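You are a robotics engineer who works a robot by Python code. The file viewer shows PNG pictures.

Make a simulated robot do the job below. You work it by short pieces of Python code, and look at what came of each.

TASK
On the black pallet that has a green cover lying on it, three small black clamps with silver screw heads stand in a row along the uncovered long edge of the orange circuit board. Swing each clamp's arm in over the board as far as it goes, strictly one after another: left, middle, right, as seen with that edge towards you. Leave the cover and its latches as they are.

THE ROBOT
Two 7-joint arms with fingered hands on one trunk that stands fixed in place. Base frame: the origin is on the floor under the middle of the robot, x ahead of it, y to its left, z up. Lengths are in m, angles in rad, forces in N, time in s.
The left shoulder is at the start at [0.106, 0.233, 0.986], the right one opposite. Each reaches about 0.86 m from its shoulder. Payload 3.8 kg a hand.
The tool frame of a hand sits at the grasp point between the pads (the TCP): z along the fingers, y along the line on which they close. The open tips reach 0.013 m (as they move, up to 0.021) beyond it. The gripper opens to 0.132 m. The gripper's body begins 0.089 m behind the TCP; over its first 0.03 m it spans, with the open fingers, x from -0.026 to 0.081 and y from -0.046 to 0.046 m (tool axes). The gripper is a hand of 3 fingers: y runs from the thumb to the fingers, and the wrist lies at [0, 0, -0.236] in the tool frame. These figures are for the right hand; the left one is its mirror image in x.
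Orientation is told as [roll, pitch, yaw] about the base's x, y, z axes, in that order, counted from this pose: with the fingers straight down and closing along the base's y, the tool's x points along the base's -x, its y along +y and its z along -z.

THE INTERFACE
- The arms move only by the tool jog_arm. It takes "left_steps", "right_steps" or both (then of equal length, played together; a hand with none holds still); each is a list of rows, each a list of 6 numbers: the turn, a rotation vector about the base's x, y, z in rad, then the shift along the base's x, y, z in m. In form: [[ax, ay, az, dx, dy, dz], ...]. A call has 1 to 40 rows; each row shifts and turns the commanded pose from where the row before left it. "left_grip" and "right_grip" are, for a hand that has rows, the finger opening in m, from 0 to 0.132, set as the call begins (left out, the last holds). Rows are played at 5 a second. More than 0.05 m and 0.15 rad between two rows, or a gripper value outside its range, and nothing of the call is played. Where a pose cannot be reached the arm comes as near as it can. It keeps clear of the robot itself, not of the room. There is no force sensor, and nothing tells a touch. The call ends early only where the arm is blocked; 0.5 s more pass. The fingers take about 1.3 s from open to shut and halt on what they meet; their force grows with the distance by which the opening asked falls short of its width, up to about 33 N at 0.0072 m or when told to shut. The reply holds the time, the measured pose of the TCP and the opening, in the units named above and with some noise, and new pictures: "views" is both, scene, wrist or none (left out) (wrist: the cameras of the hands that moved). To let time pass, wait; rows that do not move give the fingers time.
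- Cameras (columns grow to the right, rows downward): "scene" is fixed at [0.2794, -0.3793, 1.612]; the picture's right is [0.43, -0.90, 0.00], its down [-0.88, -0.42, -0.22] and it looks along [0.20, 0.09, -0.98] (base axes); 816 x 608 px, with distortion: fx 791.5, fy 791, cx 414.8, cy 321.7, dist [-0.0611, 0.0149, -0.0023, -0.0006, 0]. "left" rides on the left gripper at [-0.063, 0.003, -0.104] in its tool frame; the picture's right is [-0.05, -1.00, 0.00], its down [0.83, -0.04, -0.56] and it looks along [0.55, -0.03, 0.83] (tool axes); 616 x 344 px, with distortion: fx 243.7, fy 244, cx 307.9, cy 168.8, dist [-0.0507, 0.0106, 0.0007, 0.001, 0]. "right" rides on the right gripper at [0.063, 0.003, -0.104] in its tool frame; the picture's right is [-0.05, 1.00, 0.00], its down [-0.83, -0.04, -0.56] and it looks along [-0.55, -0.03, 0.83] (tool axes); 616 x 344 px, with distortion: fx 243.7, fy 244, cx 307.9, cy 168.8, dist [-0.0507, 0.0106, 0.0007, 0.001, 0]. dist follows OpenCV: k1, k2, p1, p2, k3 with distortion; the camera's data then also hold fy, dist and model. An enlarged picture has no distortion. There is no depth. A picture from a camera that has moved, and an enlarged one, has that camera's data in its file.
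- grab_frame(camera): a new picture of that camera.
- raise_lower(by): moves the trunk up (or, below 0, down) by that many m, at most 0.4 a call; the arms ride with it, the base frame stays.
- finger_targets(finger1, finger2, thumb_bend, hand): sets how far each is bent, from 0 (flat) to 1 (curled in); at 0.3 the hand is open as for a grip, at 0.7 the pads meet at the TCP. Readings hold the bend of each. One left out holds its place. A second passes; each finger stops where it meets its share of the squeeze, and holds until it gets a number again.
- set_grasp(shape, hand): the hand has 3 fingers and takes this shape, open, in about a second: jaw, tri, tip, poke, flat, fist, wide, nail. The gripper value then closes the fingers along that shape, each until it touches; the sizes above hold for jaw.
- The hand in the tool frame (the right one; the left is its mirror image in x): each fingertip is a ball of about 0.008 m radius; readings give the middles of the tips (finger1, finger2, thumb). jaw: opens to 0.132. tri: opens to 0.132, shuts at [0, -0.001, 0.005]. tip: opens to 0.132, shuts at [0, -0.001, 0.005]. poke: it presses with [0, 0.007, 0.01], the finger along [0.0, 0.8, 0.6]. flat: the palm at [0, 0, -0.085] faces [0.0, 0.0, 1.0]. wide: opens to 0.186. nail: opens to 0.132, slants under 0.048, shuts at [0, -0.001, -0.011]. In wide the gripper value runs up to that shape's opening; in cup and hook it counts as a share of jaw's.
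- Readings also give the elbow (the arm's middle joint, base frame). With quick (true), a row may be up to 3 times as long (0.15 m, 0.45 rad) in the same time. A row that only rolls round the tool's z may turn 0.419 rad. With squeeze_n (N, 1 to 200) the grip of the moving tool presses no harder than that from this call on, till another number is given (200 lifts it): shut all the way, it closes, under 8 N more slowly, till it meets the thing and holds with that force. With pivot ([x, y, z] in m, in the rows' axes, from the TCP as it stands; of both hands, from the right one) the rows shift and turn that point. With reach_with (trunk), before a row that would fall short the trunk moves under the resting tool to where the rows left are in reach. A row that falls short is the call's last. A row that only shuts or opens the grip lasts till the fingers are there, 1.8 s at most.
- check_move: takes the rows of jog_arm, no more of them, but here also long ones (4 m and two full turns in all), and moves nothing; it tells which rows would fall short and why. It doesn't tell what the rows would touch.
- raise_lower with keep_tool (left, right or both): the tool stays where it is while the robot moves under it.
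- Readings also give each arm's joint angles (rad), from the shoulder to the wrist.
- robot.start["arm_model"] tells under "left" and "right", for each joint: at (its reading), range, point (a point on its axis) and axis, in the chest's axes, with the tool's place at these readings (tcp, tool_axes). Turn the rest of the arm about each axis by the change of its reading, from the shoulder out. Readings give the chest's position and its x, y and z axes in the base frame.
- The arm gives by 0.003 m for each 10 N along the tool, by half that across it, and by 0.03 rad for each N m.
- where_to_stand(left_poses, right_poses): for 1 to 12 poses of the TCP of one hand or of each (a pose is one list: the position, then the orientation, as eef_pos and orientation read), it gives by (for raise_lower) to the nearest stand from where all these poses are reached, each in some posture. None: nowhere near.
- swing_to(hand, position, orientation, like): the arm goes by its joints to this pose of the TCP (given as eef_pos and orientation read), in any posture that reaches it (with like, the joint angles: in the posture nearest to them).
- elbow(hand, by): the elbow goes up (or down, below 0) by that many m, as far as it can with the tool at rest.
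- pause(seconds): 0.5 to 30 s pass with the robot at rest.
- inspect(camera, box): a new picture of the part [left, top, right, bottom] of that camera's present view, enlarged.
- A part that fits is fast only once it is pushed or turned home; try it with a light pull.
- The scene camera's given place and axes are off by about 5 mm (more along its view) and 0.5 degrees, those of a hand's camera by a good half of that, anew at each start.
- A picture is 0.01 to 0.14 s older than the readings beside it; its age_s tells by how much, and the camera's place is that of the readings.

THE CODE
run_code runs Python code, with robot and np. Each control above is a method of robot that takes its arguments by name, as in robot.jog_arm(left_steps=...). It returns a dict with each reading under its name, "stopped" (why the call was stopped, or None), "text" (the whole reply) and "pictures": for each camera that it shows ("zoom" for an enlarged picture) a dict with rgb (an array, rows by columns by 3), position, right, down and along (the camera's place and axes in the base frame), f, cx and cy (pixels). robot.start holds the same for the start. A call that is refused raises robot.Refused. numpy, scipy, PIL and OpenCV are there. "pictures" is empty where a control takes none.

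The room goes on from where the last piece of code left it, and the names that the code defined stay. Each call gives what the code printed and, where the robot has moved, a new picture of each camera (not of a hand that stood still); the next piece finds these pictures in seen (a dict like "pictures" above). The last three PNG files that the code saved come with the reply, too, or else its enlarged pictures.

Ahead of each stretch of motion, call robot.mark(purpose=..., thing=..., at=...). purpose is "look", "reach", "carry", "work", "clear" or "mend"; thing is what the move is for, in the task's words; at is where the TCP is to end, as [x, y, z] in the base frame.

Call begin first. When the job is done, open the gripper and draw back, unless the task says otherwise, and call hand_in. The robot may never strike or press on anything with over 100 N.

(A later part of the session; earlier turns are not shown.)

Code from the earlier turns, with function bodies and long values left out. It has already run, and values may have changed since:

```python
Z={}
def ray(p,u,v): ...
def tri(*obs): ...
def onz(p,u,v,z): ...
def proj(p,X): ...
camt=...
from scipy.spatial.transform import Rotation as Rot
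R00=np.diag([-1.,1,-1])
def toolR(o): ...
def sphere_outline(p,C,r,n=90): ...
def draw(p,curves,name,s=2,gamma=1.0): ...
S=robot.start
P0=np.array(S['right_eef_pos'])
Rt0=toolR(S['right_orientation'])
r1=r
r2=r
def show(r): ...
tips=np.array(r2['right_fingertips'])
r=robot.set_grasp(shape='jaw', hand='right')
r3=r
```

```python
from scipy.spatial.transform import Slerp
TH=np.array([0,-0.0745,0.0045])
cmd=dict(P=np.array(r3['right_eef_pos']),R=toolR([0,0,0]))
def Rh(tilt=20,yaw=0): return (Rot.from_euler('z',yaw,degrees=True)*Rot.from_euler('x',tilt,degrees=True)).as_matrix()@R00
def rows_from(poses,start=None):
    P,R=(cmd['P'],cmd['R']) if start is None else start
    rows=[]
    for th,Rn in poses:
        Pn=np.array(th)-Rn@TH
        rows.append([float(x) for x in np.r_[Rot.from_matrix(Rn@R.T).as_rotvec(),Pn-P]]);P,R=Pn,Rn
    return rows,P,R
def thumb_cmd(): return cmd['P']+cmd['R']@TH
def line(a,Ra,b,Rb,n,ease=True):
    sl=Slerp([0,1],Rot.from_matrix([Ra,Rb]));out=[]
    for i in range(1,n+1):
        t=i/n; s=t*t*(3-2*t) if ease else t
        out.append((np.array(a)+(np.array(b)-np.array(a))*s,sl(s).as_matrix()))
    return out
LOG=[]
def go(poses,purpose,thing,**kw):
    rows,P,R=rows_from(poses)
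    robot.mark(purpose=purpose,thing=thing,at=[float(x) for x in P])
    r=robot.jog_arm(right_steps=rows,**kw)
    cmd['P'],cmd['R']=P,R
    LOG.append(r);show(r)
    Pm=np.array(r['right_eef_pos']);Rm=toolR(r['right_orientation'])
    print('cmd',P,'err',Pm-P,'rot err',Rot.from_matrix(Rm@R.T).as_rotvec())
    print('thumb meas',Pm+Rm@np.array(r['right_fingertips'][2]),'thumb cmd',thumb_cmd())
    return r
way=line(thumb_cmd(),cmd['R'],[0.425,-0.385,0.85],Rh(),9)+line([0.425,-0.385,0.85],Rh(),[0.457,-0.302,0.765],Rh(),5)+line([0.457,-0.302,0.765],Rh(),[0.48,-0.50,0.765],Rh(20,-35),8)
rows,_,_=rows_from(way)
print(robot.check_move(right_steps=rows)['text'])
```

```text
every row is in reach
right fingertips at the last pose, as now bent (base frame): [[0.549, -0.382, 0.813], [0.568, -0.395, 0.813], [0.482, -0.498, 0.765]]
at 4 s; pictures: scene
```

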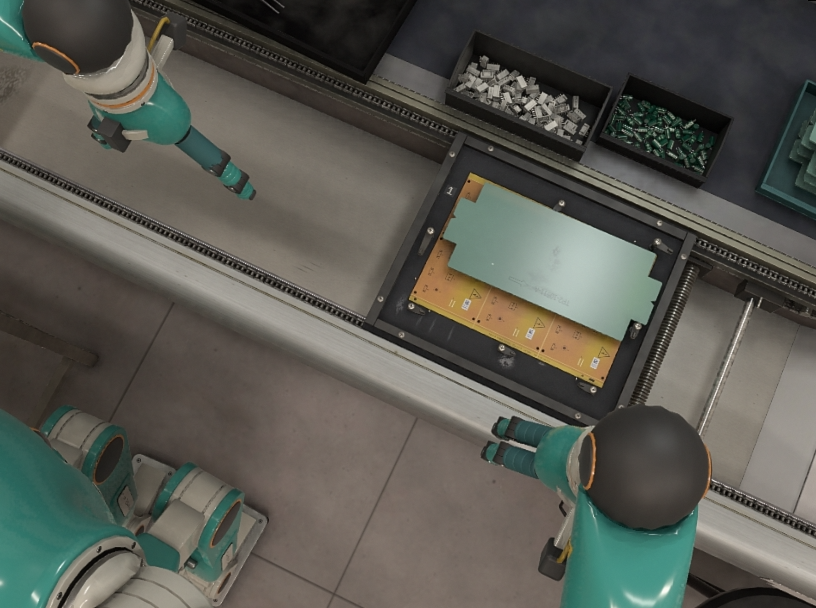

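```python
r=go(line(thumb_cmd(),cmd['R'],[0.43,-0.365,0.84],Rh(),10),'reach','left clamp',right_grip=0.132,views='wrist')
V1=r
```

```text
time 6.2
stopped None
right_eef_pos [0.4297, -0.2968, 0.8702]
right_orientation [0.348, -0.003, 0.001]
right_bend [0.3, 0.3, 0.3]
right_fingertips [[0.012, 0.0739, 0.0048], [-0.0126, 0.0741, 0.005], [0.0006, -0.0749, 0.0044]]
right_joint angles [-0.487, 1.96, 1.285, 1.93, -0.967, 1.405, 2.196]
right_elbow [0.177, -0.5331, 1.0719]
chest position [0.0591, -0.0005, 0.9776]
cmd [ 0.43   -0.2965  0.8697] err [-0.0003 -0.0003  0.0005] rot err [-0.0011 -0.003   0.001 ]
thumb meas [ 0.4293 -0.3657  0.8405] thumb cmd [ 0.43  -0.365  0.84 ]
at 6 s; pictures: scene, right
```

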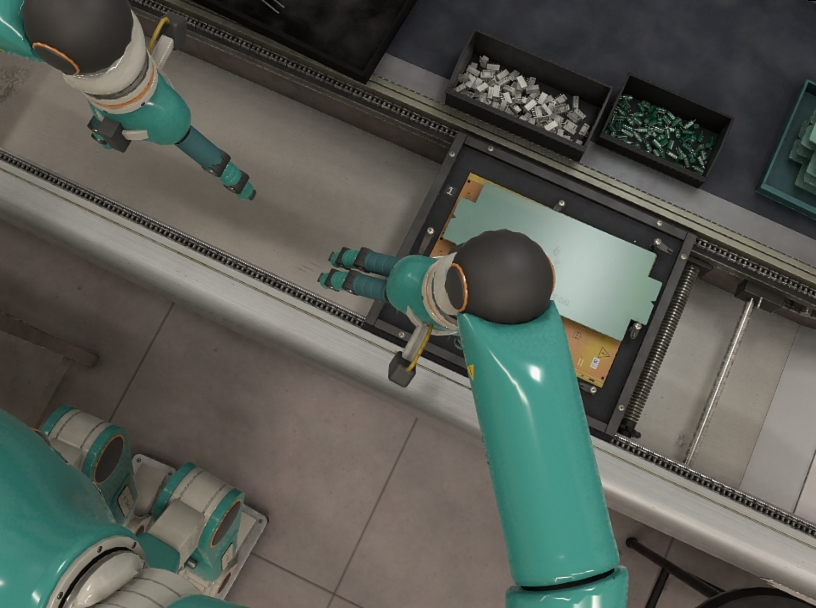

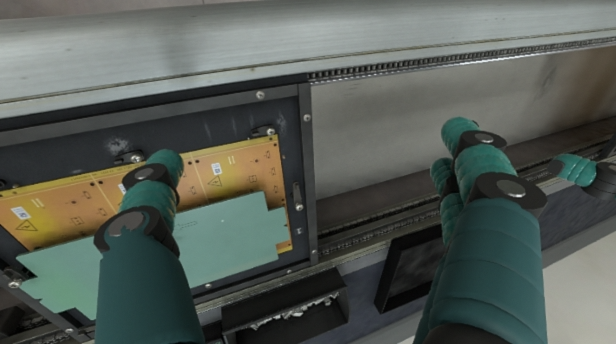

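```python
def zoom(name,box,cam='right'):
    r=robot.inspect(camera=cam, box=[int(b) for b in box]); Z[name]=r['pictures']['zoom']; return Z[name]
zoom('v1L',[215,110,305,165]);zoom('v1M',[75,140,165,195]);zoom('v1R',[0,160,100,230]);
```

```text
at 6 s; pictures: 044_zoom.png, 045_zoom.png, 046_zoom.png
```

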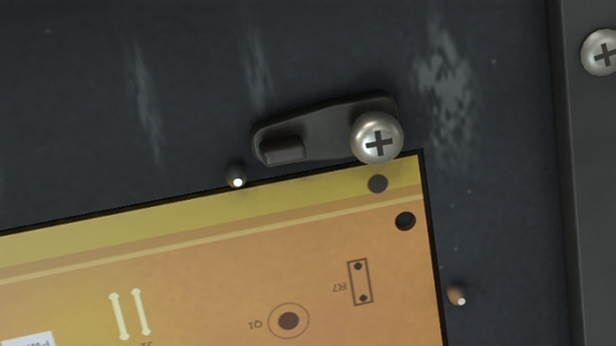

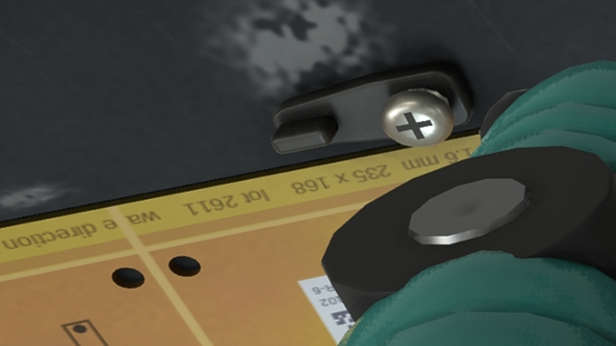

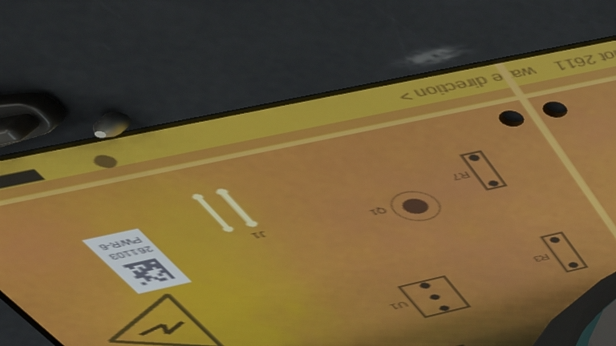

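```python
zoom('t1',[135,140,205,180]);zoom('t2',[430,108,500,148]);zoom('t3',[415,148,485,188]);
```

```text
at 6 s; pictures: 047_zoom.png, 048_zoom.png, 049_zoom.png
```

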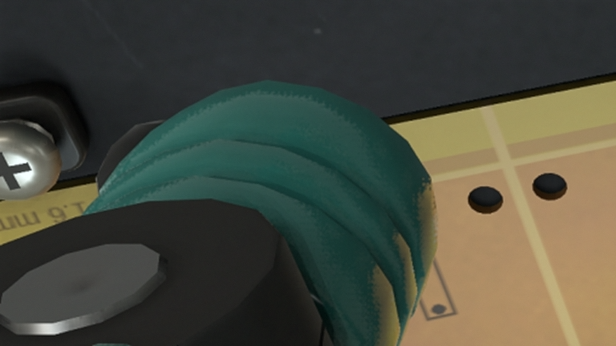

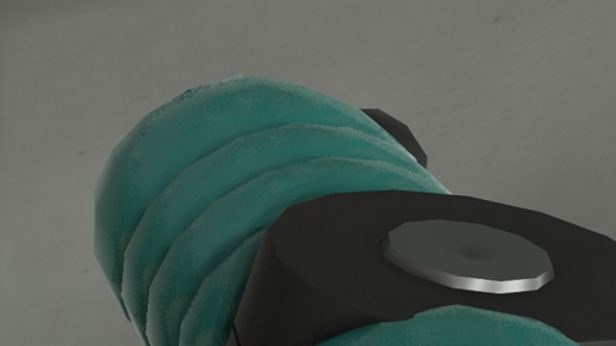

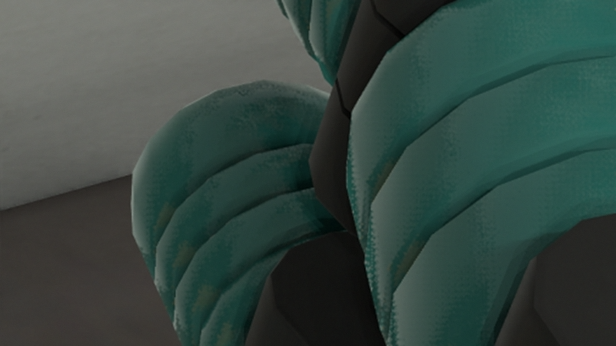

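```python
from scipy.optimize import least_squares
OBS={
'hL':[('L',384,116),('v1L',405,221),('lw',445,204)],
'fL':[('L',384,202),('v1L',377.5,183.5),('lw2',217,56)],
'cL':[('L',301,207),('v1L',417,154),('lw2',140,84)],
'qL':[('L',652,84),('v1L',288,321),('lw',507,177)],
'sL':[('L',336,288),('v1L',379,143),('lw2',234,182)],
'pinL':[('L',562,353),('v1L',238,182),('lw2',390,134)],
'tabL':[('L',472,355),('v1L',285,156),('lw2',336,181)],
'sM':[('M',345,271),('rw4',401,154),('v1M',414,126)],
'tabM':[('M',481,339),('rw4',245,151),('v1M',299,142)],
'h1':[('a',564,325),('t1',549.5,186),('rw',489,144)],
'h2':[('a',593,338),('t1',485,199),('rw',472.5,145)],
'h3':[('M',794,282),('rw2',359.5,180),('v1M',184,266),('v1R',554,109)],
'h4':[('b',307,190),('rw2',335,181),('v1M',127,278),('v1R',511,118)],
'fR':[('R',348,160),('rw3',374,204),('v1R',105,161)],
'pinR':[('R',270,194),('rw3',433,168),('v1R',99,134)],
'sR':[('R',487,333),('rw3',194,173)],
'tabR':[('R',341,272),('rw3',344,157)],
'hR':[('R',602,190),('rw3',148,275)],
'cR':[('R',594,316),('rw3',105,183)],
'qR':[('b',430,175),('rw2',257,222),('v1R',415,206)],
'F2':[('a',53,213),('lw',365,259),('v1L',604,54)],
'F3':[('b',512,567),('rw2',85,36)],
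'pinS':[('a',244,101),('v1L',462,301),('lw',459,173)],
}
BOARD=['hL','fL','cL','qL','h1','h2','h3','h4','fR','hR','cR','qR']
CAM={n:'scene' for n in ['all','a','b','L','M','R','far']};CAM.update({n:'left' for n in ['lw','lw2']})
VIEW={n:0 for n in ['rw','rw2','rw3','rw4','th','fi','v0']};VIEW.update({n:1 for n in ['v1L','v1M','v1R','t1','t2','t3']})
SIL=[('t1',2,[(267,81),(320,91),(370,113),(410,148),(432,185),(220,91)]),('t2',0,[(243,75),(190,88),(150,113),(112,150),(96,195),(290,84)]),('t3',1,[(264,80),(215,90),(175,115),(145,148),(132,180)])]
TIPS=np.array([[0.012,0.074,0.005],[-0.012,0.074,0.005],[0,-0.0752,0.004]])
def corr(p,d,dv=None):
    A=np.array([p['right'],p['down'],p['along']]).T
    U,_,Vt=np.linalg.svd(A);A=U@Vt
    pos=p['position']+A@d[:3];A2=A@Rot.from_rotvec(d[3:6]).as_matrix()
    if dv is not None:
        pos=pos+dv[:3];A2=Rot.from_rotvec(dv[3:]).as_matrix()@A2
    q=dict(p);q.update(position=pos,right=A2[:,0],down=A2[:,1],along=A2[:,2]);return q
POSE={1:(np.array(V1['right_eef_pos']),toolR(V1['right_orientation'])),0:(P0,Rt0)}
def BA(usesil=True,verbose=True):
    names=list(OBS);nv=max(VIEW.values())+1
    X0=np.array([tri(*[(Z[n],u,v) for n,u,v in OBS[k]])[0] for k in names])
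    def unpack(x): return dict(scene=x[0:6],left=x[6:12],right=x[12:18]),x[18],x[19],x[20:20+6*nv].reshape(nv,6),x[20+6*nv:].reshape(-1,3)
    def cams(x):
        D,zb,rb,dv,X=unpack(x)
        return {n:(corr(Z[n],D[CAM[n]]) if n in CAM else corr(Z[n],D['right'],dv[VIEW[n]])) for n in list(CAM)+list(VIEW)}
    def res(x,rep=False):
        D,zb,rb,dv,X=unpack(x);C=cams(x);out=[]
        for k,Xk in zip(names,X):
            for n,u,v in OBS[k]:
                e=proj(C[n],Xk)-[u,v];out+=list(e/1.3)
                if rep and np.abs(e).max()>2.5: print('  res',k,n,e)
            if k in BOARD: out.append((Xk[2]-zb)/0.0001)
        out.append((np.linalg.norm(X[names.index('cL')]-X[names.index('cR')])-0.235)/0.0005)
        out+=list(D['scene']/[.005,.005,.008,.009,.009,.009])+list(D['left']/[.003,.003,.003,.005,.005,.005])+list(D['right']/[.003,.003,.003,.005,.005,.005])
        out+=list((dv/[.0003,.0003,.0003,.001,.001,.001]).ravel())
        out.append((rb-0.008)/0.0004)
        if usesil:
            for n,i,pts in SIL:
                c=corr(Z[n],D['right']);P,R=POSE[VIEW[n]]
                for u,v in pts:
                    o,d=ray(c,u,v);e=np.linalg.norm(np.cross(P+R@TIPS[i]-o,d))-rb;out.append(e/0.0006)
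                    if rep: print(n,round(e*1000,2),end='; ')
        return np.array(out)
    x0=np.r_[np.zeros(18),0.755,0.008,np.zeros(6*nv),X0.ravel()]
    s=least_squares(res,x0,x_scale=0.001);D,zb,rb,dv,X=unpack(s.x)
    cov=np.linalg.inv(s.jac.T@s.jac);sd=np.sqrt(np.diag(cov))
    if verbose:
        res(s.x,True);print('\ncost',s.cost,'zb',zb,'+-',sd[18],'rb',rb);print(D);print(sd[12:18]);print(dv)
        for k,Xk in zip(names,X): print(k,Xk)
    return D,zb,dict(zip(names,X)),cams(s.x),dv
D,zb,PT,CC,dv=BA(False,False);print(zb,D,PT['sL'],PT['sR'])
D,zb,PT,CC,dv=BA(True)
```

```text
0.7604944479637249 {'scene': array([ 0.0013,  0.0011, -0.0107, -0.0079,  0.0021, -0.0011]), 'left': array([ 0.0001,  0.0011, -0.0011,  0.0005,  0.0003,  0.0014]), 'right': array([ 0.0017, -0.0011,  0.0028, -0.0003, -0.0003, -0.004 ])} [ 0.458  -0.2944  0.77  ] [ 0.4581 -0.5132  0.7699]
t1 0.44; t1 0.05; t1 -0.03; t1 0.06; t1 0.26; t1 0.45; t2 -0.37; t2 -0.25; t2 -0.26; t2 -0.03; t2 -0.12; t2 -0.87; t3 0.28; t3 0.27; t3 0.09; t3 0.07; t3 -0.01; 
cost 14.014589422388404 zb 0.7606801984730982 +- 0.0009194463310303437 rb 0.008014946384221533
{'scene': array([ 0.0001,  0.002 , -0.0113, -0.0103,  0.0053, -0.0041]), 'left': array([ 0.0016,  0.0028, -0.0007, -0.0013,  0.0013,  0.002 ]), 'right': array([-0.0008, -0.0024,  0.0012, -0.0007, -0.0011, -0.0071])}
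[0.0004 0.0006 0.0006 0.0031 0.0019 0.0018]
[[ 0.     -0.     -0.0001 -0.0004  0.0001  0.    ]
 [-0.      0.0001  0.0001  0.0005  0.     -0.0002]]
hL [ 0.4738 -0.2933  0.7607]
fL [ 0.4667 -0.2967  0.7607]
cL [ 0.4631 -0.2902  0.7607]
qL [ 0.4868 -0.3136  0.7607]
sL [ 0.4558 -0.2971  0.7702]
pinL [ 0.4602 -0.3171  0.7646]
tabL [ 0.4559 -0.3103  0.7684]
sM [ 0.4561 -0.407   0.7706]
tabM [ 0.456  -0.4201  0.7691]
h1 [ 0.474  -0.3651  0.7607]
h2 [ 0.474  -0.3715  0.7607]
h3 [ 0.4743 -0.4435  0.7607]
h4 [ 0.4744 -0.4499  0.7607]
fR [ 0.4675 -0.5005  0.7607]
pinR [ 0.4608 -0.495   0.7648]
sR [ 0.4566 -0.516   0.7701]
tabR [ 0.4564 -0.5027  0.7688]
hR [ 0.4746 -0.5218  0.7607]
cR [ 0.464  -0.5252  0.7607]
qR [ 0.4873 -0.47    0.7607]
F2 [ 0.4488 -0.2627  0.7694]
F3 [ 0.4235 -0.5122  0.7687]
pinS [ 0.4875 -0.2869  0.7647]
at 6 s; pictures: none, as the robot has not moved
```

```python
TH=np.array([0,-0.0745,0.0045])
a=thumb_cmd();b=np.array([0.4435,-0.3105,0.792])
poses=[]
for i in range(1,8):
    t=i/7;s=t*t*(3-2*t);c=np.array([b[0],b[1]-0.005,a[2]-0.015])
    poses.append(((1-s)**2*a+2*s*(1-s)*c+s*s*b,Rh()))
V2=go(poses,'reach','left clamp')
zoom('v2',[100,110,260,230]);zoom('v2b',[135,140,225,195]);
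```

```text
time 7.9
stopped None
right_eef_pos [0.4444, -0.2428, 0.82]
right_orientation [0.345, -0.004, 0.003]
right_bend [0.3, 0.3, 0.3]
right_fingertips [[0.012, 0.0739, 0.0048], [-0.0126, 0.0741, 0.005], [0.0006, -0.0749, 0.0044]]
right_joint angles [-0.539, 2.105, 1.196, 1.984, -1.009, 1.178, 2.281]
right_elbow [0.2134, -0.5093, 1.0828]
chest position [0.0591, -0.0005, 0.9776]
cmd [ 0.4435 -0.242   0.8217] err [ 0.0009 -0.0008 -0.0017] rot err [-0.0041 -0.004   0.003 ]
thumb meas [ 0.4441 -0.3118  0.7905] thumb cmd [ 0.4435 -0.3105  0.792 ]
at 8 s; pictures: scene, right, 051_zoom.png, 052_zoom.png
```

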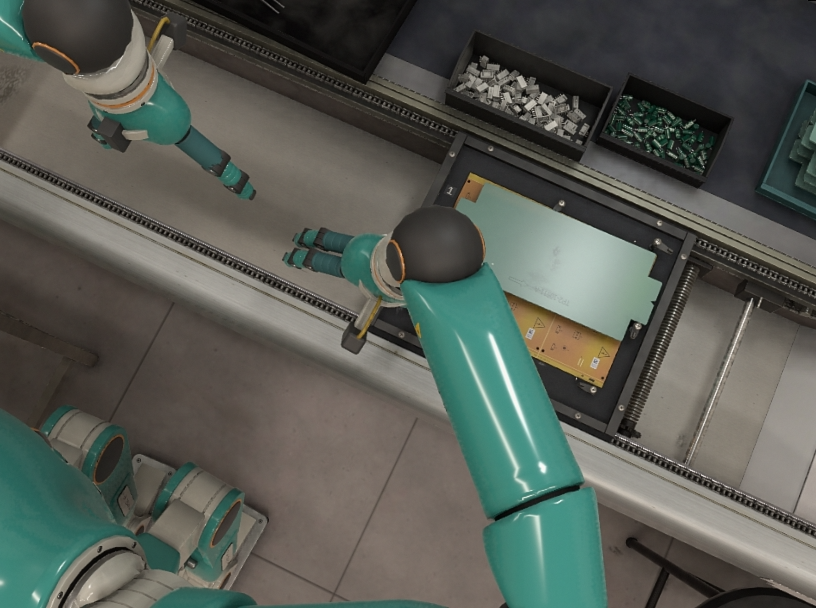

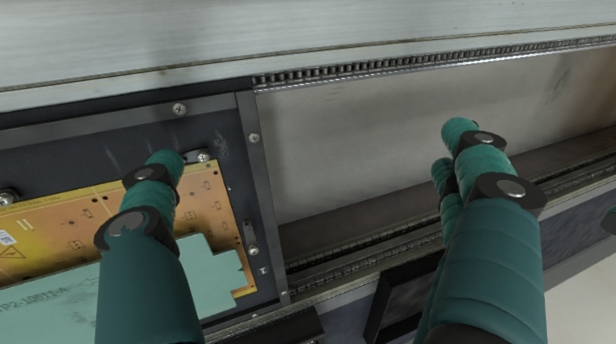

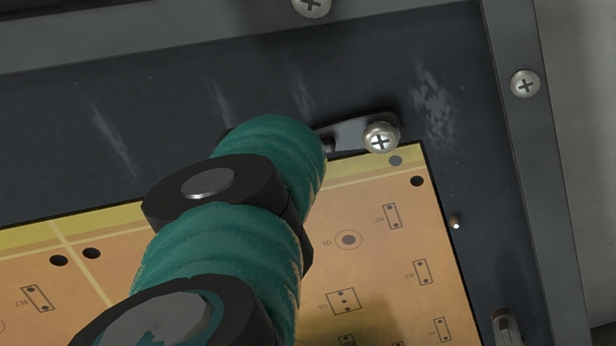

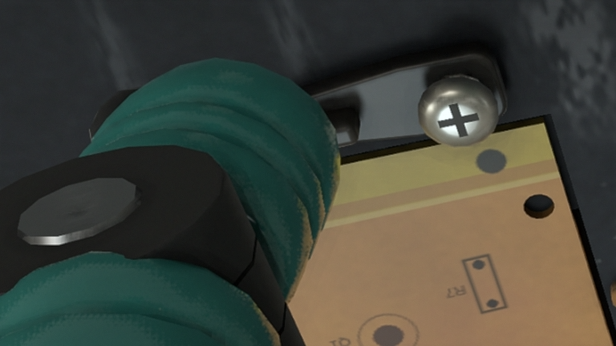

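```python
def camA(p):
    A=np.array([p['right'],p['down'],p['along']]).T;U,_,Vt=np.linalg.svd(A);return U@Vt
p0=S['pictures']['right'];CT_R=Rt0.T@camA(p0);CT_p=Rt0.T@(p0['position']-P0)
print(CT_p,CT_R)
def pose_of(p):
    R=camA(p)@CT_R.T;return p['position']-R@CT_p,R
for n in ['v1L','v2','v2b']:
    P,R=pose_of(Z[n]);print(n,P,Rot.from_matrix(R@R00.T).as_euler('xyz'))
for k,o in dict(sL=('v2b',458,121),fL=('v2b',491.5,161),hL=('v2b',539,206.5),cL=('v2b',545,123),qL=('v2b',388,335),h1=('v2',91.5,253),h2=('v2',58.5,260.5),F2=('v2',526,85),pinS=('v2',457,226)).items():
    print(k,proj(corr(Z[o[0]],D['right']),PT[k]),o);OBS[k].append(o)
VIEW.update(v2=2,v2b=2)
D,zb,PT,CC,dv=BA(True)
```

```text
[ 0.0632  0.0031 -0.1053] [[-0.0517 -0.8313 -0.5534]
 [ 0.9987 -0.043  -0.0288]
 [ 0.0001 -0.5542  0.8324]]
v1L [ 0.429  -0.2959  0.8702] [ 0.348  -0.004  -0.0002]
v2 [ 0.444  -0.2421  0.8218] [ 0.348  -0.0056 -0.0004]
v2b [ 0.444  -0.2421  0.8218] [ 0.348  -0.0056 -0.0004]
sL [456.8269 106.3545] ('v2b', 458, 121)
fL [489.7164 148.2449] ('v2b', 491.5, 161)
hL [537.242 193.87 ] ('v2b', 539, 206.5)
cL [541.4915 109.2222] ('v2b', 545, 123)
qL [386.1969 323.7756] ('v2b', 388, 335)
h1 [ 90.3455 246.9047] ('v2', 91.5, 253)
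h2 [ 57.5315 254.0927] ('v2', 58.5, 260.5)
F2 [524.6276  78.4218] ('v2', 526, 85)
pinS [455.4967 220.6757] ('v2', 457, 226)
t1 0.49; t1 0.1; t1 -0.0; t1 0.07; t1 0.25; t1 0.49; t2 -0.39; t2 -0.25; t2 -0.25; t2 -0.01; t2 -0.1; t2 -0.9; t3 0.23; t3 0.22; t3 0.06; t3 0.05; t3 -0.02; 
cost 18.79167918846949 zb 0.7612961120702357 +- 0.0008639448788606294 rb 0.008023670987977802
{'scene': array([ 0.0003,  0.0022, -0.0115, -0.0092,  0.0056, -0.0025]), 'left': array([ 0.002 ,  0.0024, -0.0014, -0.0007,  0.0012,  0.0027]), 'right': array([-0.0008, -0.0029,  0.0012, -0.0046, -0.0016, -0.0065])}
[0.0004 0.0005 0.0006 0.0027 0.0017 0.0017]
[[ 0.0001 -0.     -0.0001 -0.0003  0.0001 -0.0001]
 [ 0.0003  0.      0.0003  0.0004 -0.001  -0.0002]
 [-0.0004  0.     -0.0002 -0.      0.0008  0.    ]]
hL [ 0.4746 -0.2935  0.7613]
fL [ 0.4675 -0.2968  0.7613]
cL [ 0.464  -0.2903  0.7613]
qL [ 0.4875 -0.3138  0.7613]
sL [ 0.4565 -0.2973  0.7708]
pinL [ 0.461  -0.3172  0.7652]
tabL [ 0.4567 -0.3105  0.769 ]
sM [ 0.4567 -0.4071  0.771 ]
tabM [ 0.4567 -0.4202  0.7695]
h1 [ 0.4747 -0.3653  0.7613]
h2 [ 0.4747 -0.3717  0.7613]
h3 [ 0.4749 -0.4436  0.7613]
h4 [ 0.475  -0.45    0.7613]
fR [ 0.4679 -0.5006  0.7613]
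pinR [ 0.4613 -0.495   0.7653]
sR [ 0.4571 -0.5161  0.7706]
tabR [ 0.4569 -0.5028  0.7693]
hR [ 0.4751 -0.5218  0.7613]
cR [ 0.4645 -0.5253  0.7613]
qR [ 0.4878 -0.4702  0.7613]
F2 [ 0.4497 -0.2628  0.77  ]
F3 [ 0.424  -0.5122  0.7691]
pinS [ 0.4884 -0.287   0.7653]
at 8 s; pictures: none, as the robot has not moved
```

```python
p=V1['pictures']['right'];P,R=POSE[1]
print(R.T@(p['position']-P), R.T@camA(p))
print(p['position'],Z['v1L']['position'],Z['t1']['position'],p['along'],Z['v1L']['along'])
print(seen['right']['position'],Z['v2']['position'],Z['v2b']['position'],seen['right']['along'],Z['v2']['along'])
P,R=np.array(V2['right_eef_pos']),toolR(V2['right_orientation']);print(R.T@(Z['v2']['position']-P))
print(S['pictures']['right']['position'],Z['pk']['position'],Z['pk2']['position'])
pl=S['pictures']['left'];print(toolR(S['left_orientation']).T@(pl['position']-np.array(S['left_eef_pos'])))
AM=S['arm_model']['right']
def fk(r):
    q=np.array(r['right_joint angles']);T=np.eye(4)
    for a,pt,ax,qq in zip(AM['at'],AM['point'],AM['axis'],q):
        Rr=Rot.from_rotvec(np.array(ax)/np.linalg.norm(ax)*(qq-a)).as_matrix();M=np.eye(4);M[:3,:3]=Rr;M[:3,3]=pt-Rr@pt;T=T@M
    C=np.array(r['chest axes']).T
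    return np.array(r['chest position'])+C@(T[:3,:3]@AM['tcp']+T[:3,3])
for r in [S,V1,V2]: print(fk(r),r['right_eef_pos'])
```

```text
[ 0.064   0.0041 -0.1049] [[-0.0526 -0.8305 -0.5545]
 [ 0.9986 -0.0437 -0.0292]
 [ 0.0001 -0.5553  0.8316]]
[ 0.3654 -0.3288  0.97  ] [ 0.3654 -0.3288  0.97  ] [ 0.3654 -0.3288  0.97  ] [ 0.5567  0.2567 -0.7901] [ 0.5567  0.2567 -0.7901]
[ 0.3802 -0.275   0.9215] [ 0.3802 -0.275   0.9215] [ 0.3802 -0.275   0.9215] [ 0.558   0.2566 -0.7892] [ 0.558   0.2566 -0.7892]
[ 0.0639  0.0043 -0.1066]
[ 0.2807 -0.4958  1.0264] [ 0.2807 -0.4958  1.0264] [ 0.2807 -0.4958  1.0264]
[-0.0635  0.0037 -0.1045]
[ 0.3438 -0.4999  0.9203] [0.3441, -0.4989, 0.9212]
[ 0.4297 -0.2968  0.8701] [0.4297, -0.2968, 0.8702]
[ 0.4438 -0.243   0.8212] [0.4444, -0.2428, 0.82]
at 8 s; pictures: none, as the robot has not moved
```

```python
c1=corr(Z['t1'],D['right']);P,R=POSE[1]
THC=camA(c1).T@(P+R@TIPS[2]-c1['position']);print('thumb in cam',THC)
def thumb_from(c): return c['position']+camA(c)@THC
print('v1',thumb_from(CC['v1L']),'v2',thumb_from(CC['v2b']),'cmd',thumb_cmd())
def clamp_curves(c,s,ang,zb):
    e=np.array([np.cos(ang),np.sin(ang),0]);n=np.array([-e[1],e[0],0]);o=np.array([s[0],s[1],zb])
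    f=lambda a,b,z: proj(c,o+a*e+b*n+[0,0,z])
    tab=[f(a,b,0.008) for a,b in [(0.0105,-0.0012),(0.016,-0.0012),(0.016,0.0012),(0.0105,0.0012),(0.0105,-0.0012)]]
    out=[(-0.004,-0.0045),(0.005,-0.0045),(0.0165,-0.003),(0.0165,0.003),(0.005,0.0045),(-0.004,0.0045),(-0.004,-0.0045)]
    head=[f(0.0037*np.cos(t),0.0037*np.sin(t),0.008) for t in np.linspace(0,6.29,30)]
    return [tab,[f(a,b,0.0032) for a,b in out],head]
draw(Z['v2b'],[sphere_outline(CC['v2b'],thumb_from(CC['v2b']),0.008)]+clamp_curves(CC['v2b'],PT['sL'],-np.pi/2,zb),'o1.png',gamma=0.6)
draw(Z['lw2'],clamp_curves(CC['lw2'],PT['sL'],-np.pi/2,zb),'o2.png',gamma=0.6)
draw(Z['rw3'],clamp_curves(CC['rw3'],PT['sR'],np.pi/2,zb),'o3.png',gamma=0.6)
```

```text
thumb in cam [-0.0748 -0.002   0.1273]
v1 [ 0.4303 -0.366   0.8412] v2 [ 0.4444 -0.3123  0.7921] cmd [ 0.4435 -0.3105  0.792 ]
at 8 s; pictures: o1.png, o2.png, o3.png
```

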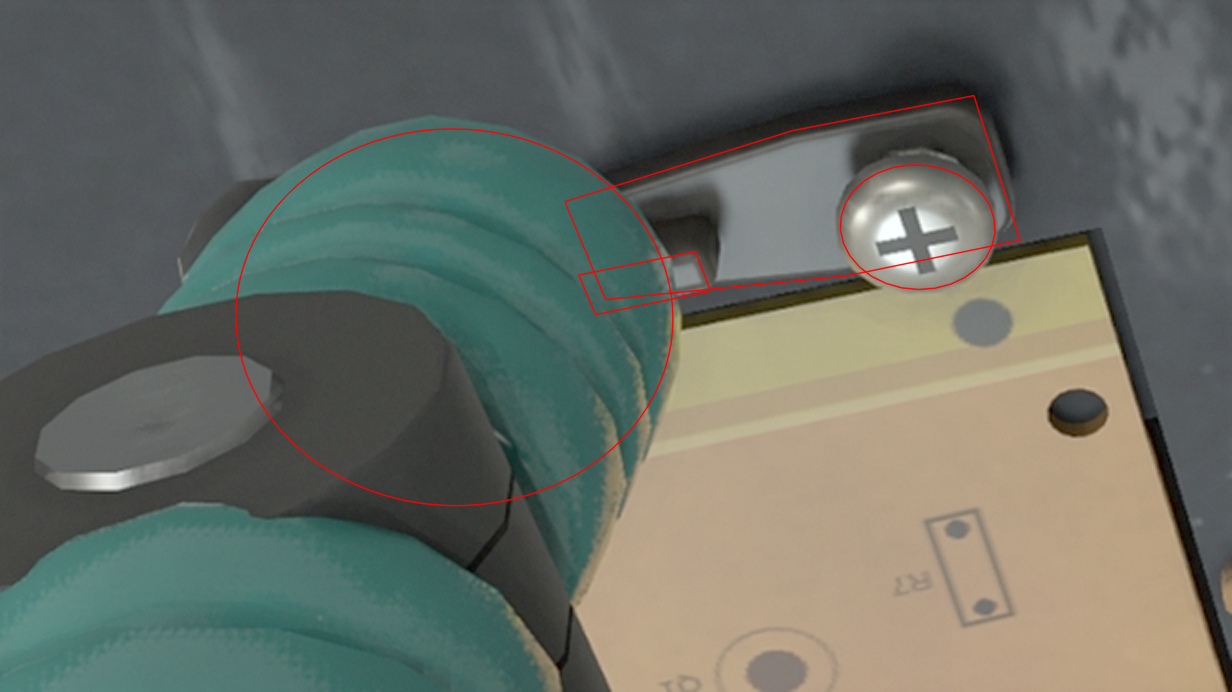

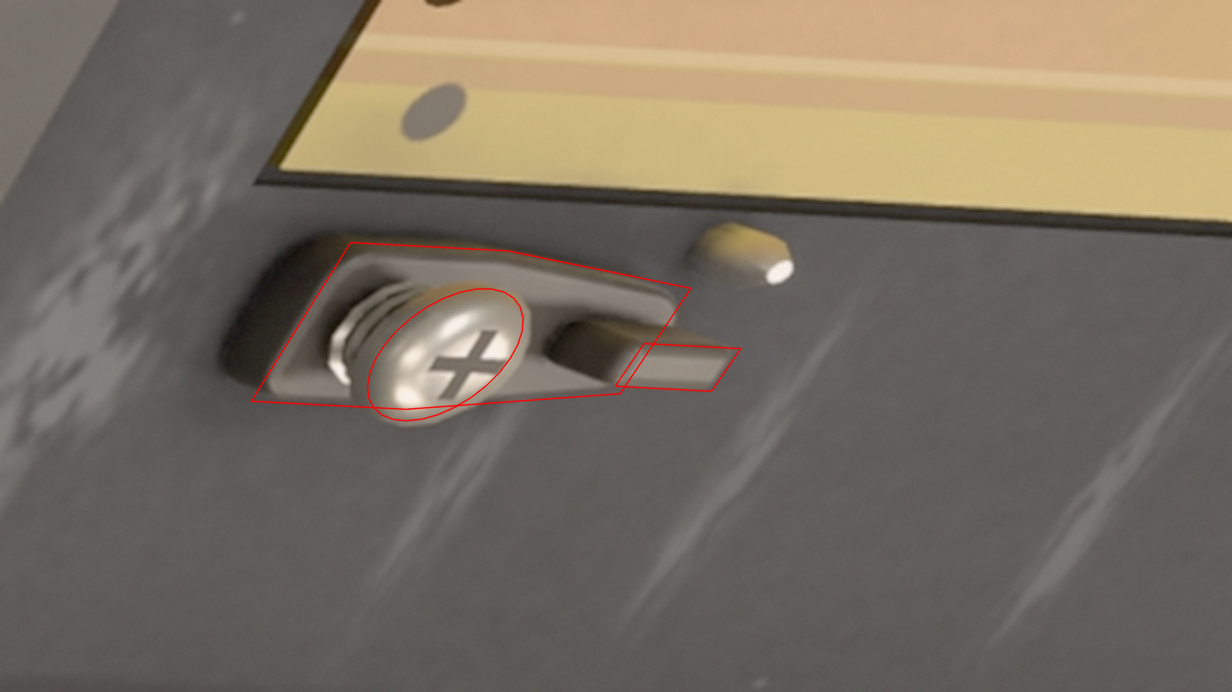

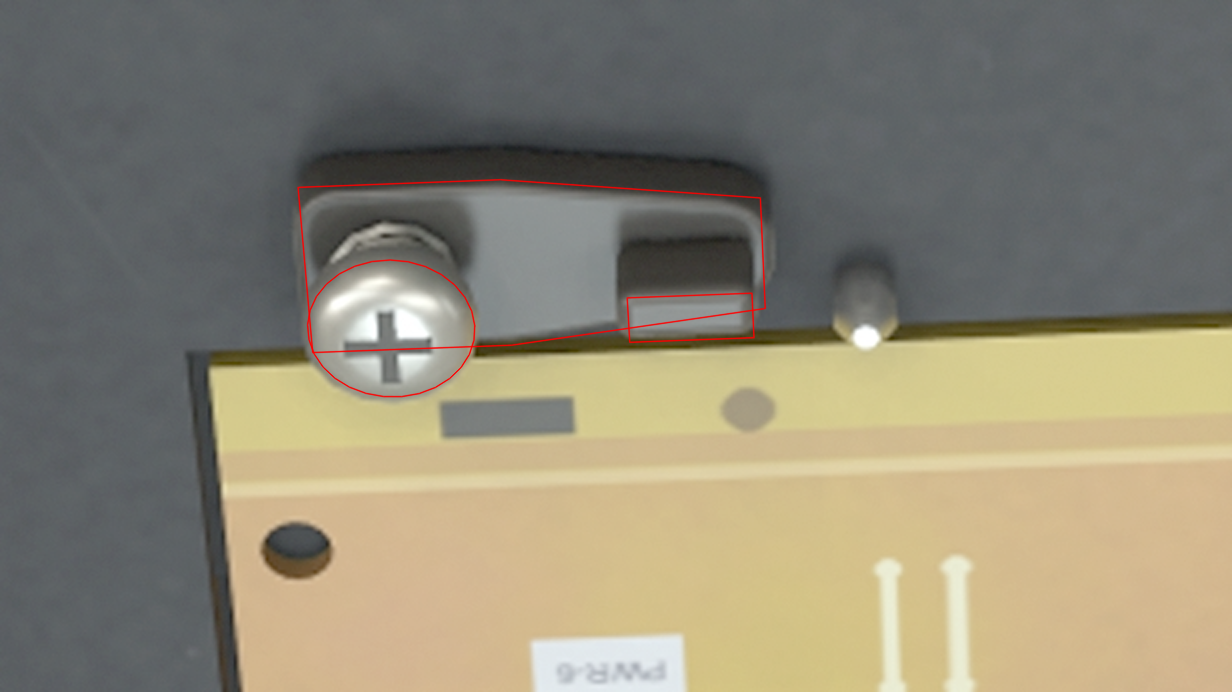

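```python
OFF=np.array([0.0006,-0.0015,0.0])
def ballpos(s,side,th,a=0.0125,b=0.0084,h=0.0115):
    # side -1: arm opens toward -y; +1: toward +y
    t=np.radians(th);e=np.array([np.sin(t),side*np.cos(t),0]);n=np.array([np.cos(t),-side*np.sin(t),0])
    return np.array([s[0],s[1],zb+h])+a*e-b*n
tgt=ballpos(PT['sL'],-1,0,b=0.0115);print(tgt)
V3=go(line(thumb_cmd(),cmd['R'],tgt-OFF,Rh(),5),'reach','left clamp')
zoom('v3',[130,135,250,215]);
c=corr(Z['v3'],D['right'],dv[2]);print('thumb by camera pose',thumb_from(c))
draw(Z['v3'],[sphere_outline(c,thumb_from(c),0.008)]+clamp_curves(c,PT['sL'],-np.pi/2,zb)+[[proj(c,PT[k])] for k in ['sL','fL','hL','cL','qL']],'o1.png',gamma=0.6)
```

```text
[ 0.445  -0.3098  0.7728]
time 9.4
stopped None
right_eef_pos [0.4435, -0.2419, 0.8025]
right_orientation [0.345, -0.006, 0.003]
right_bend [0.3, 0.3, 0.3]
right_fingertips [[0.012, 0.0739, 0.0048], [-0.0126, 0.0741, 0.005], [0.0006, -0.0749, 0.0044]]
right_joint angles [-0.565, 2.115, 1.164, 1.997, -1.03, 1.121, 2.274]
right_elbow [0.2172, -0.511, 1.077]
chest position [0.0591, -0.0005, 0.9776]
cmd [ 0.4444 -0.2398  0.8025] err [-0.0009 -0.0021 -0.    ] rot err [-0.0041 -0.006   0.003 ]
thumb meas [ 0.4433 -0.3109  0.773 ] thumb cmd [ 0.4444 -0.3083  0.7728]
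thumb by camera pose [ 0.4445 -0.3098  0.7714]
at 9 s; pictures: scene, right, o1.png
```

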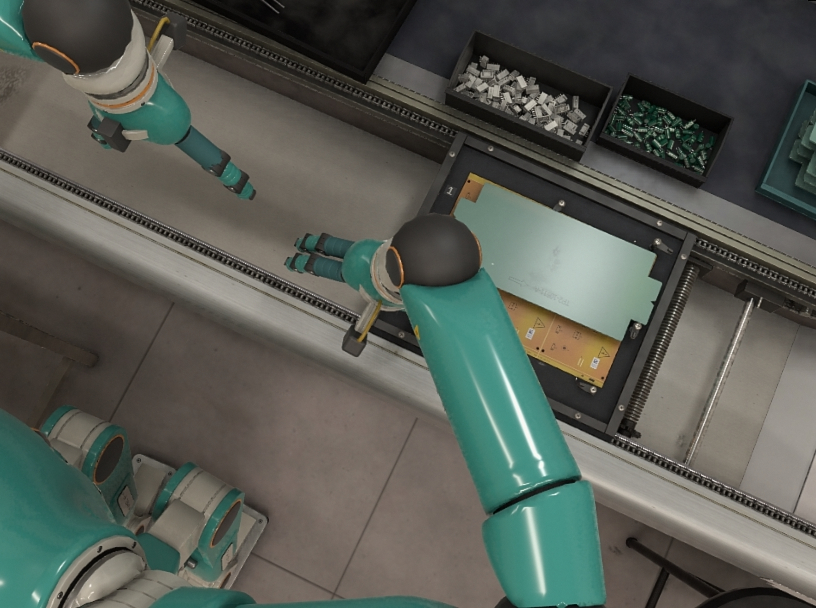

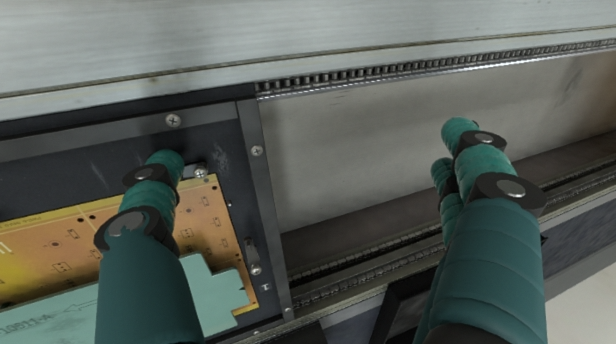

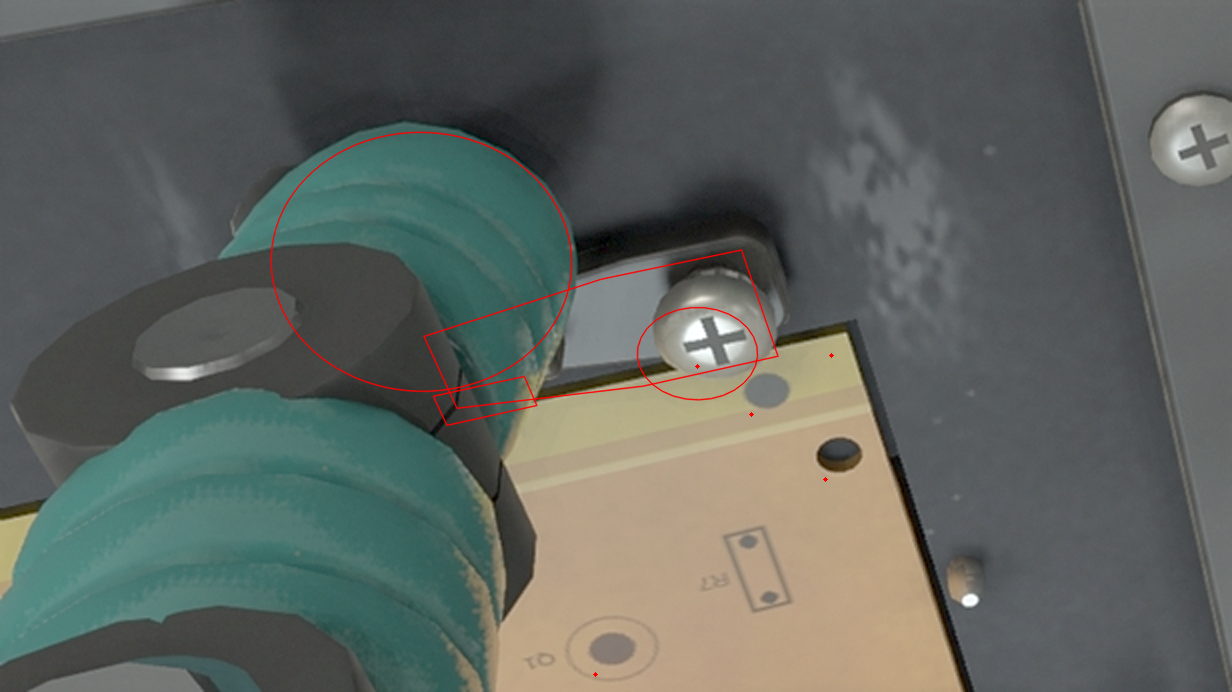

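```python
zoom('v3b',[0,185,110,265]);zoom('v3c',[150,100,280,175]);
```

```text
at 9 s; pictures: 057_zoom.png, 058_zoom.png
```

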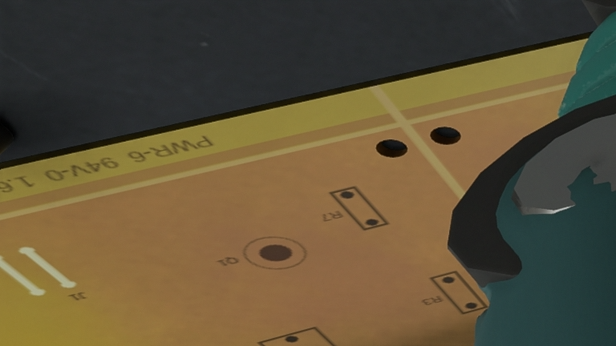

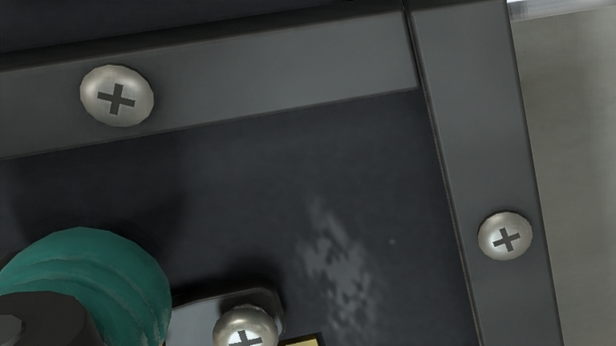

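```python
for k,o in dict(sL=('v3',357.3,170),fL=('v3',383.2,195.2),hL=('v3',419.2,227.2),cL=('v3',424,166.3),qL=('v3',305.8,324.2),pinS=('v3',484.8,299.8),F2=('v3c',507,239.5),h1=('v3b',445,135.5),h2=('v3b',391.5,148.5)).items(): OBS[k].append(o)
OBS['F1']=[('a',169,410),('lw',408,314),('v3c',116,99)]
OBS['qM']=[('a',710,323),('rw2',552,211),('v3b',275.5,253)];BOARD.append('qM')
VIEW.update(v3=3,v3b=3,v3c=3)
POSE[2]=(np.array(V2['right_eef_pos']),toolR(V2['right_orientation']));POSE[3]=(np.array(V3['right_eef_pos']),toolR(V3['right_orientation']))
# second model: the tool pose of each view is free, tied to readings, FK and the picture's camera place; the mount is one fixed transform
NOM_p=np.array([0.063,0.003,-0.104]);NOM_R=camA(camt)
RD={0:S,1:V1,2:V2,3:V3};REP={0:'rw',1:'v1L',2:'v2',3:'v3'}
def BA2(verbose=True):
    names=list(OBS);nv=len(RD)
    X0=np.array([tri(*[(Z[n],u,v) for n,u,v in OBS[k]])[0] for k in names])
    Pr=[np.array(RD[i]['right_eef_pos']) for i in range(nv)];Rr=[toolR(RD[i]['right_orientation']) for i in range(nv)];FK=[fk(RD[i]) for i in range(nv)]
    def unpack(x): return dict(scene=x[0:6],left=x[6:12],right=x[12:18]),x[18],x[19],x[20:20+6*nv].reshape(nv,6),x[20+6*nv:].reshape(-1,3)
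    def tool(dv,i): return Pr[i]+dv[i,:3],Rot.from_rotvec(dv[i,3:]).as_matrix()@Rr[i]
    def mount(d): return NOM_p+d[:3],NOM_R@Rot.from_rotvec(d[3:]).as_matrix()
    def cams(x):
        D,zb,rb,dv,X=unpack(x);C={n:corr(Z[n],D[CAM[n]]) for n in CAM};mp,mR=mount(D['right'])
        T=[tool(dv,i) for i in range(nv)]
        for n,i in VIEW.items():
            P,R=T[i];A=R@mR;q=dict(Z[n]);q.update(position=P+R@mp,right=A[:,0],down=A[:,1],along=A[:,2]);C[n]=q
        return C,T
    def res(x,rep=False):
        D,zb,rb,dv,X=unpack(x);C,T=cams(x);out=[]
        for k,Xk in zip(names,X):
            for n,u,v in OBS[k]:
                e=proj(C[n],Xk)-[u,v];out+=list(e/1.0)
                if rep and np.abs(e).max()>2: print('  res',k,n,e)
            if k in BOARD: out.append((Xk[2]-zb)/0.0001)
        out.append((np.linalg.norm(X[names.index('cL')]-X[names.index('cR')])-0.235)/0.0003)
        out+=list(D['scene']/[.005,.005,.008,.009,.009,.009])+list(D['left']/[.003,.003,.003,.005,.005,.005])+list(D['right']/[.003,.003,.003,.005,.005,.005])
        out+=list((dv/[.0007,.0007,.0007,.0015,.0015,.0015]).ravel())
        for i in range(nv):
            P,R=T[i];out+=list((P-FK[i])/0.0008)+list((P+R@NOM_p-Z[REP[i]]['position'])/0.001)
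        out.append((rb-0.008)/0.0004)
        for n,i,pts in SIL:
            P,R=T[VIEW[n]]
            for u,v in pts:
                o,d=ray(C[n],u,v);e=np.linalg.norm(np.cross(P+R@TIPS[i]-o,d))-rb;out.append(e/0.0006)
                if rep: print(n,round(e*1000,2),end='; ')
        return np.array(out)
    x0=np.r_[np.zeros(18),0.76,0.008,np.zeros(6*nv),X0.ravel()]
    s=least_squares(res,x0,x_scale=0.001);D,zb,rb,dv,X=unpack(s.x);C,T=cams(s.x)
    if verbose:
        res(s.x,True);print('\ncost',s.cost,'zb',zb,'rb',rb);print(D);print(dv)
        for k,Xk in zip(names,X):
            if k[0] in 'stp': print(k,Xk)
        for P,R in T: print('thumb',P+R@TIPS[2])
    return D,zb,dict(zip(names,X)),C,T,mount(D['right'])
D,zb,PT,CC,TT,MNT=BA2();print(thumb_cmd())
```

```text
t1 0.52; t1 0.14; t1 0.04; t1 0.1; t1 0.25; t1 0.51; t2 -0.44; t2 -0.27; t2 -0.25; t2 0.02; t2 -0.06; t2 -0.98; t3 0.18; t3 0.21; t3 0.07; t3 0.09; t3 0.03; 
cost 34.61506564205561 zb 0.7609450158949631 rb 0.008076132367673822
{'scene': array([ 0.0011,  0.0023, -0.0113, -0.0097,  0.0041, -0.0028]), 'left': array([ 0.0018,  0.0026, -0.0007, -0.002 ,  0.0014,  0.0018]), 'right': array([ 0.0027,  0.0002,  0.0018, -0.0036, -0.0009, -0.0062])}
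[[ 0.     -0.0005 -0.0002 -0.0014  0.0001  0.0002]
 [-0.0002  0.0002  0.0004  0.0002  0.0001  0.0005]
 [-0.0009  0.0001  0.001  -0.0003  0.0003 -0.0007]
 [ 0.0004  0.0005 -0.0003  0.0009 -0.0001 -0.0011]]
sL [ 0.4558 -0.2971  0.7705]
pinL [ 0.4603 -0.317   0.7649]
tabL [ 0.456  -0.3102  0.7687]
sM [ 0.4561 -0.4068  0.7707]
tabM [ 0.456  -0.42    0.7693]
pinR [ 0.4607 -0.4948  0.765 ]
sR [ 0.4565 -0.5158  0.7702]
tabR [ 0.4562 -0.5025  0.7689]
pinS [ 0.4877 -0.2868  0.765 ]
thumb [ 0.3441 -0.5746  0.917 ]
thumb [ 0.4297 -0.3659  0.8412]
thumb [ 0.4438 -0.3121  0.7919]
thumb [ 0.4442 -0.3108  0.773 ]
[ 0.4444 -0.3083  0.7728]
at 9 s; pictures: none, as the robot has not moved
```

```python
OFF=np.array([0.0,-0.002,0.0002])
poses=[(ballpos(PT['sL'],-1,0,b=0.0098,a=0.0128)-OFF,Rh())]+[(ballpos(PT['sL'],-1,t,a=0.0128)-OFF,Rh()) for t in [0,9,19,30,41,52,62,70]]
V4=go(poses,'work','left clamp')
zoom('v4',[130,135,250,215]);
```

```text
time 11.6
stopped None
right_eef_pos [0.465, -0.2397, 0.8021]
right_orientation [0.344, -0.004, 0.001]
right_bend [0.3, 0.3, 0.28]
right_fingertips [[0.012, 0.0739, 0.0048], [-0.0126, 0.0741, 0.005], [0.0004, -0.078, 0.0028]]
right_joint angles [-0.574, 2.175, 1.154, 1.915, -1.002, 1.115, 2.238]
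right_elbow [0.2348, -0.4985, 1.0825]
chest position [0.059, -0.0007, 0.9776]
cmd [ 0.465  -0.2389  0.802 ] err [-0.     -0.0008  0.0001] rot err [-0.0051 -0.004   0.001 ]
thumb meas [ 0.4648 -0.3122  0.7732] thumb cmd [ 0.465  -0.3073  0.7722]
at 12 s; pictures: scene, right, 060_zoom.png
```

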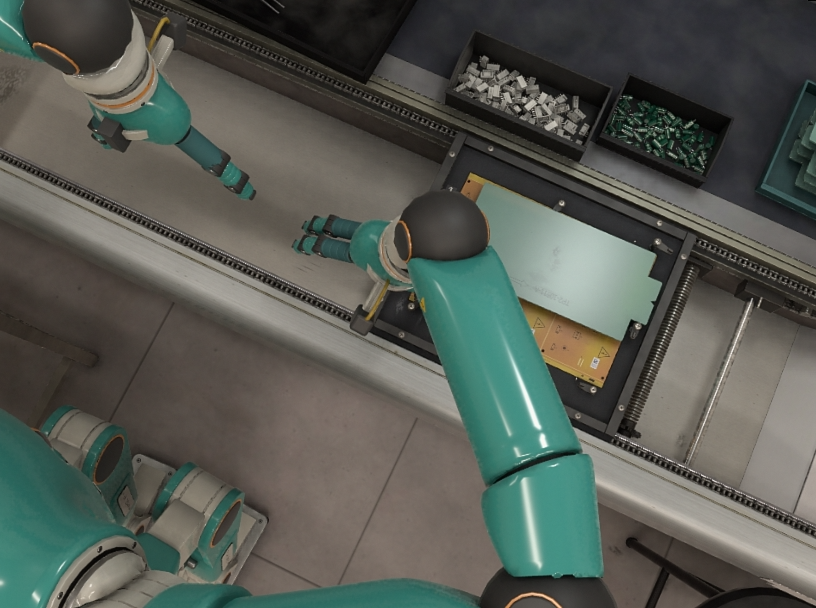

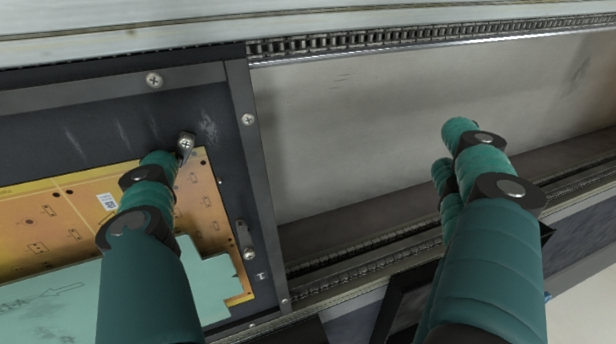

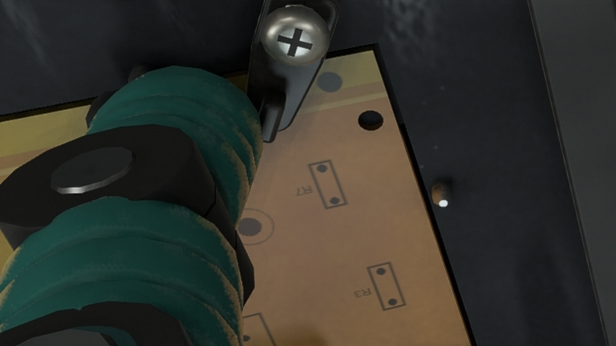

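```python
def locate(r,obs,zn):
    # tool pose from known marks, with the reading as prior; returns corrected cameras for the zooms named
    Pr=np.array(r['right_eef_pos']);Rr=toolR(r['right_orientation']);F=fk(r)
    def cam(x,n):
        P=Pr+x[:3];R=Rot.from_rotvec(x[3:]).as_matrix()@Rr;A=R@MNT[1]
        q=dict(Z[n]);q.update(position=P+R@MNT[0],right=A[:,0],down=A[:,1],along=A[:,2]);return q
    def res(x):
        return np.r_[np.concatenate([proj(cam(x,n),PT[k])-[u,v] for k,n,u,v in obs]),x/[.0007,.0007,.0007,.0015,.0015,.0015],(Pr+x[:3]-F)/0.0008]
    s=least_squares(res,np.zeros(6),x_scale=0.001);x=s.x
    P=Pr+x[:3];R=Rot.from_rotvec(x[3:]).as_matrix()@Rr
    print('d',x,'res',np.round(res(x)[:2*len(obs)],1),'\nfree thumb',P+R@TIPS[2],'bent thumb',P+R@np.array(r['right_fingertips'][2]),'cmd',thumb_cmd())
    return {n:cam(x,n) for n in zn},P,R
def ang(c,p1,p2,z):
    d=onz(c,*p2,z)-onz(c,*p1,z);return np.degrees(np.arctan2(d[1],d[0]))
zoom('v4b',[160,125,220,175])
C4,P4,R4=locate(V4,[('sL','v4',295,42),('fL','v4',329.5,82),('hL','v4',370.5,120.5),('cL','v4',373,51),('pinS','v4',443,203)],['v4','v4b'])
c=C4['v4b'];draw(Z['v4b'],[sphere_outline(c,P4+R4@np.array(V4['right_fingertips'][2]),0.008)]+clamp_curves(c,PT['sL'],np.radians(-90+60),zb),'o1.png',gamma=0.5)
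draw(Z['v4b'],[],'o2.png',gamma=0.5)
c=CC['far'];sF=onz(c,405,225,zb+0.0095);print(sF)
draw(Z['far'],clamp_curves(c,sF,np.radians(160),zb),'o3.png',s=1,gamma=0.6)
```

```text
d [-0.0007 -0.     -0.0004  0.      0.0002  0.0001] res [-0.1  0.6  0.1 -0.1  0.1  0.2 -0.3 -1.   0.3  0.1] 
free thumb [ 0.4645 -0.3092  0.7725] bent thumb [ 0.4641 -0.3122  0.7727] cmd [ 0.465  -0.3073  0.7722]
[ 0.6388 -0.4004  0.7704]
at 12 s; pictures: o1.png, o2.png, o3.png
```

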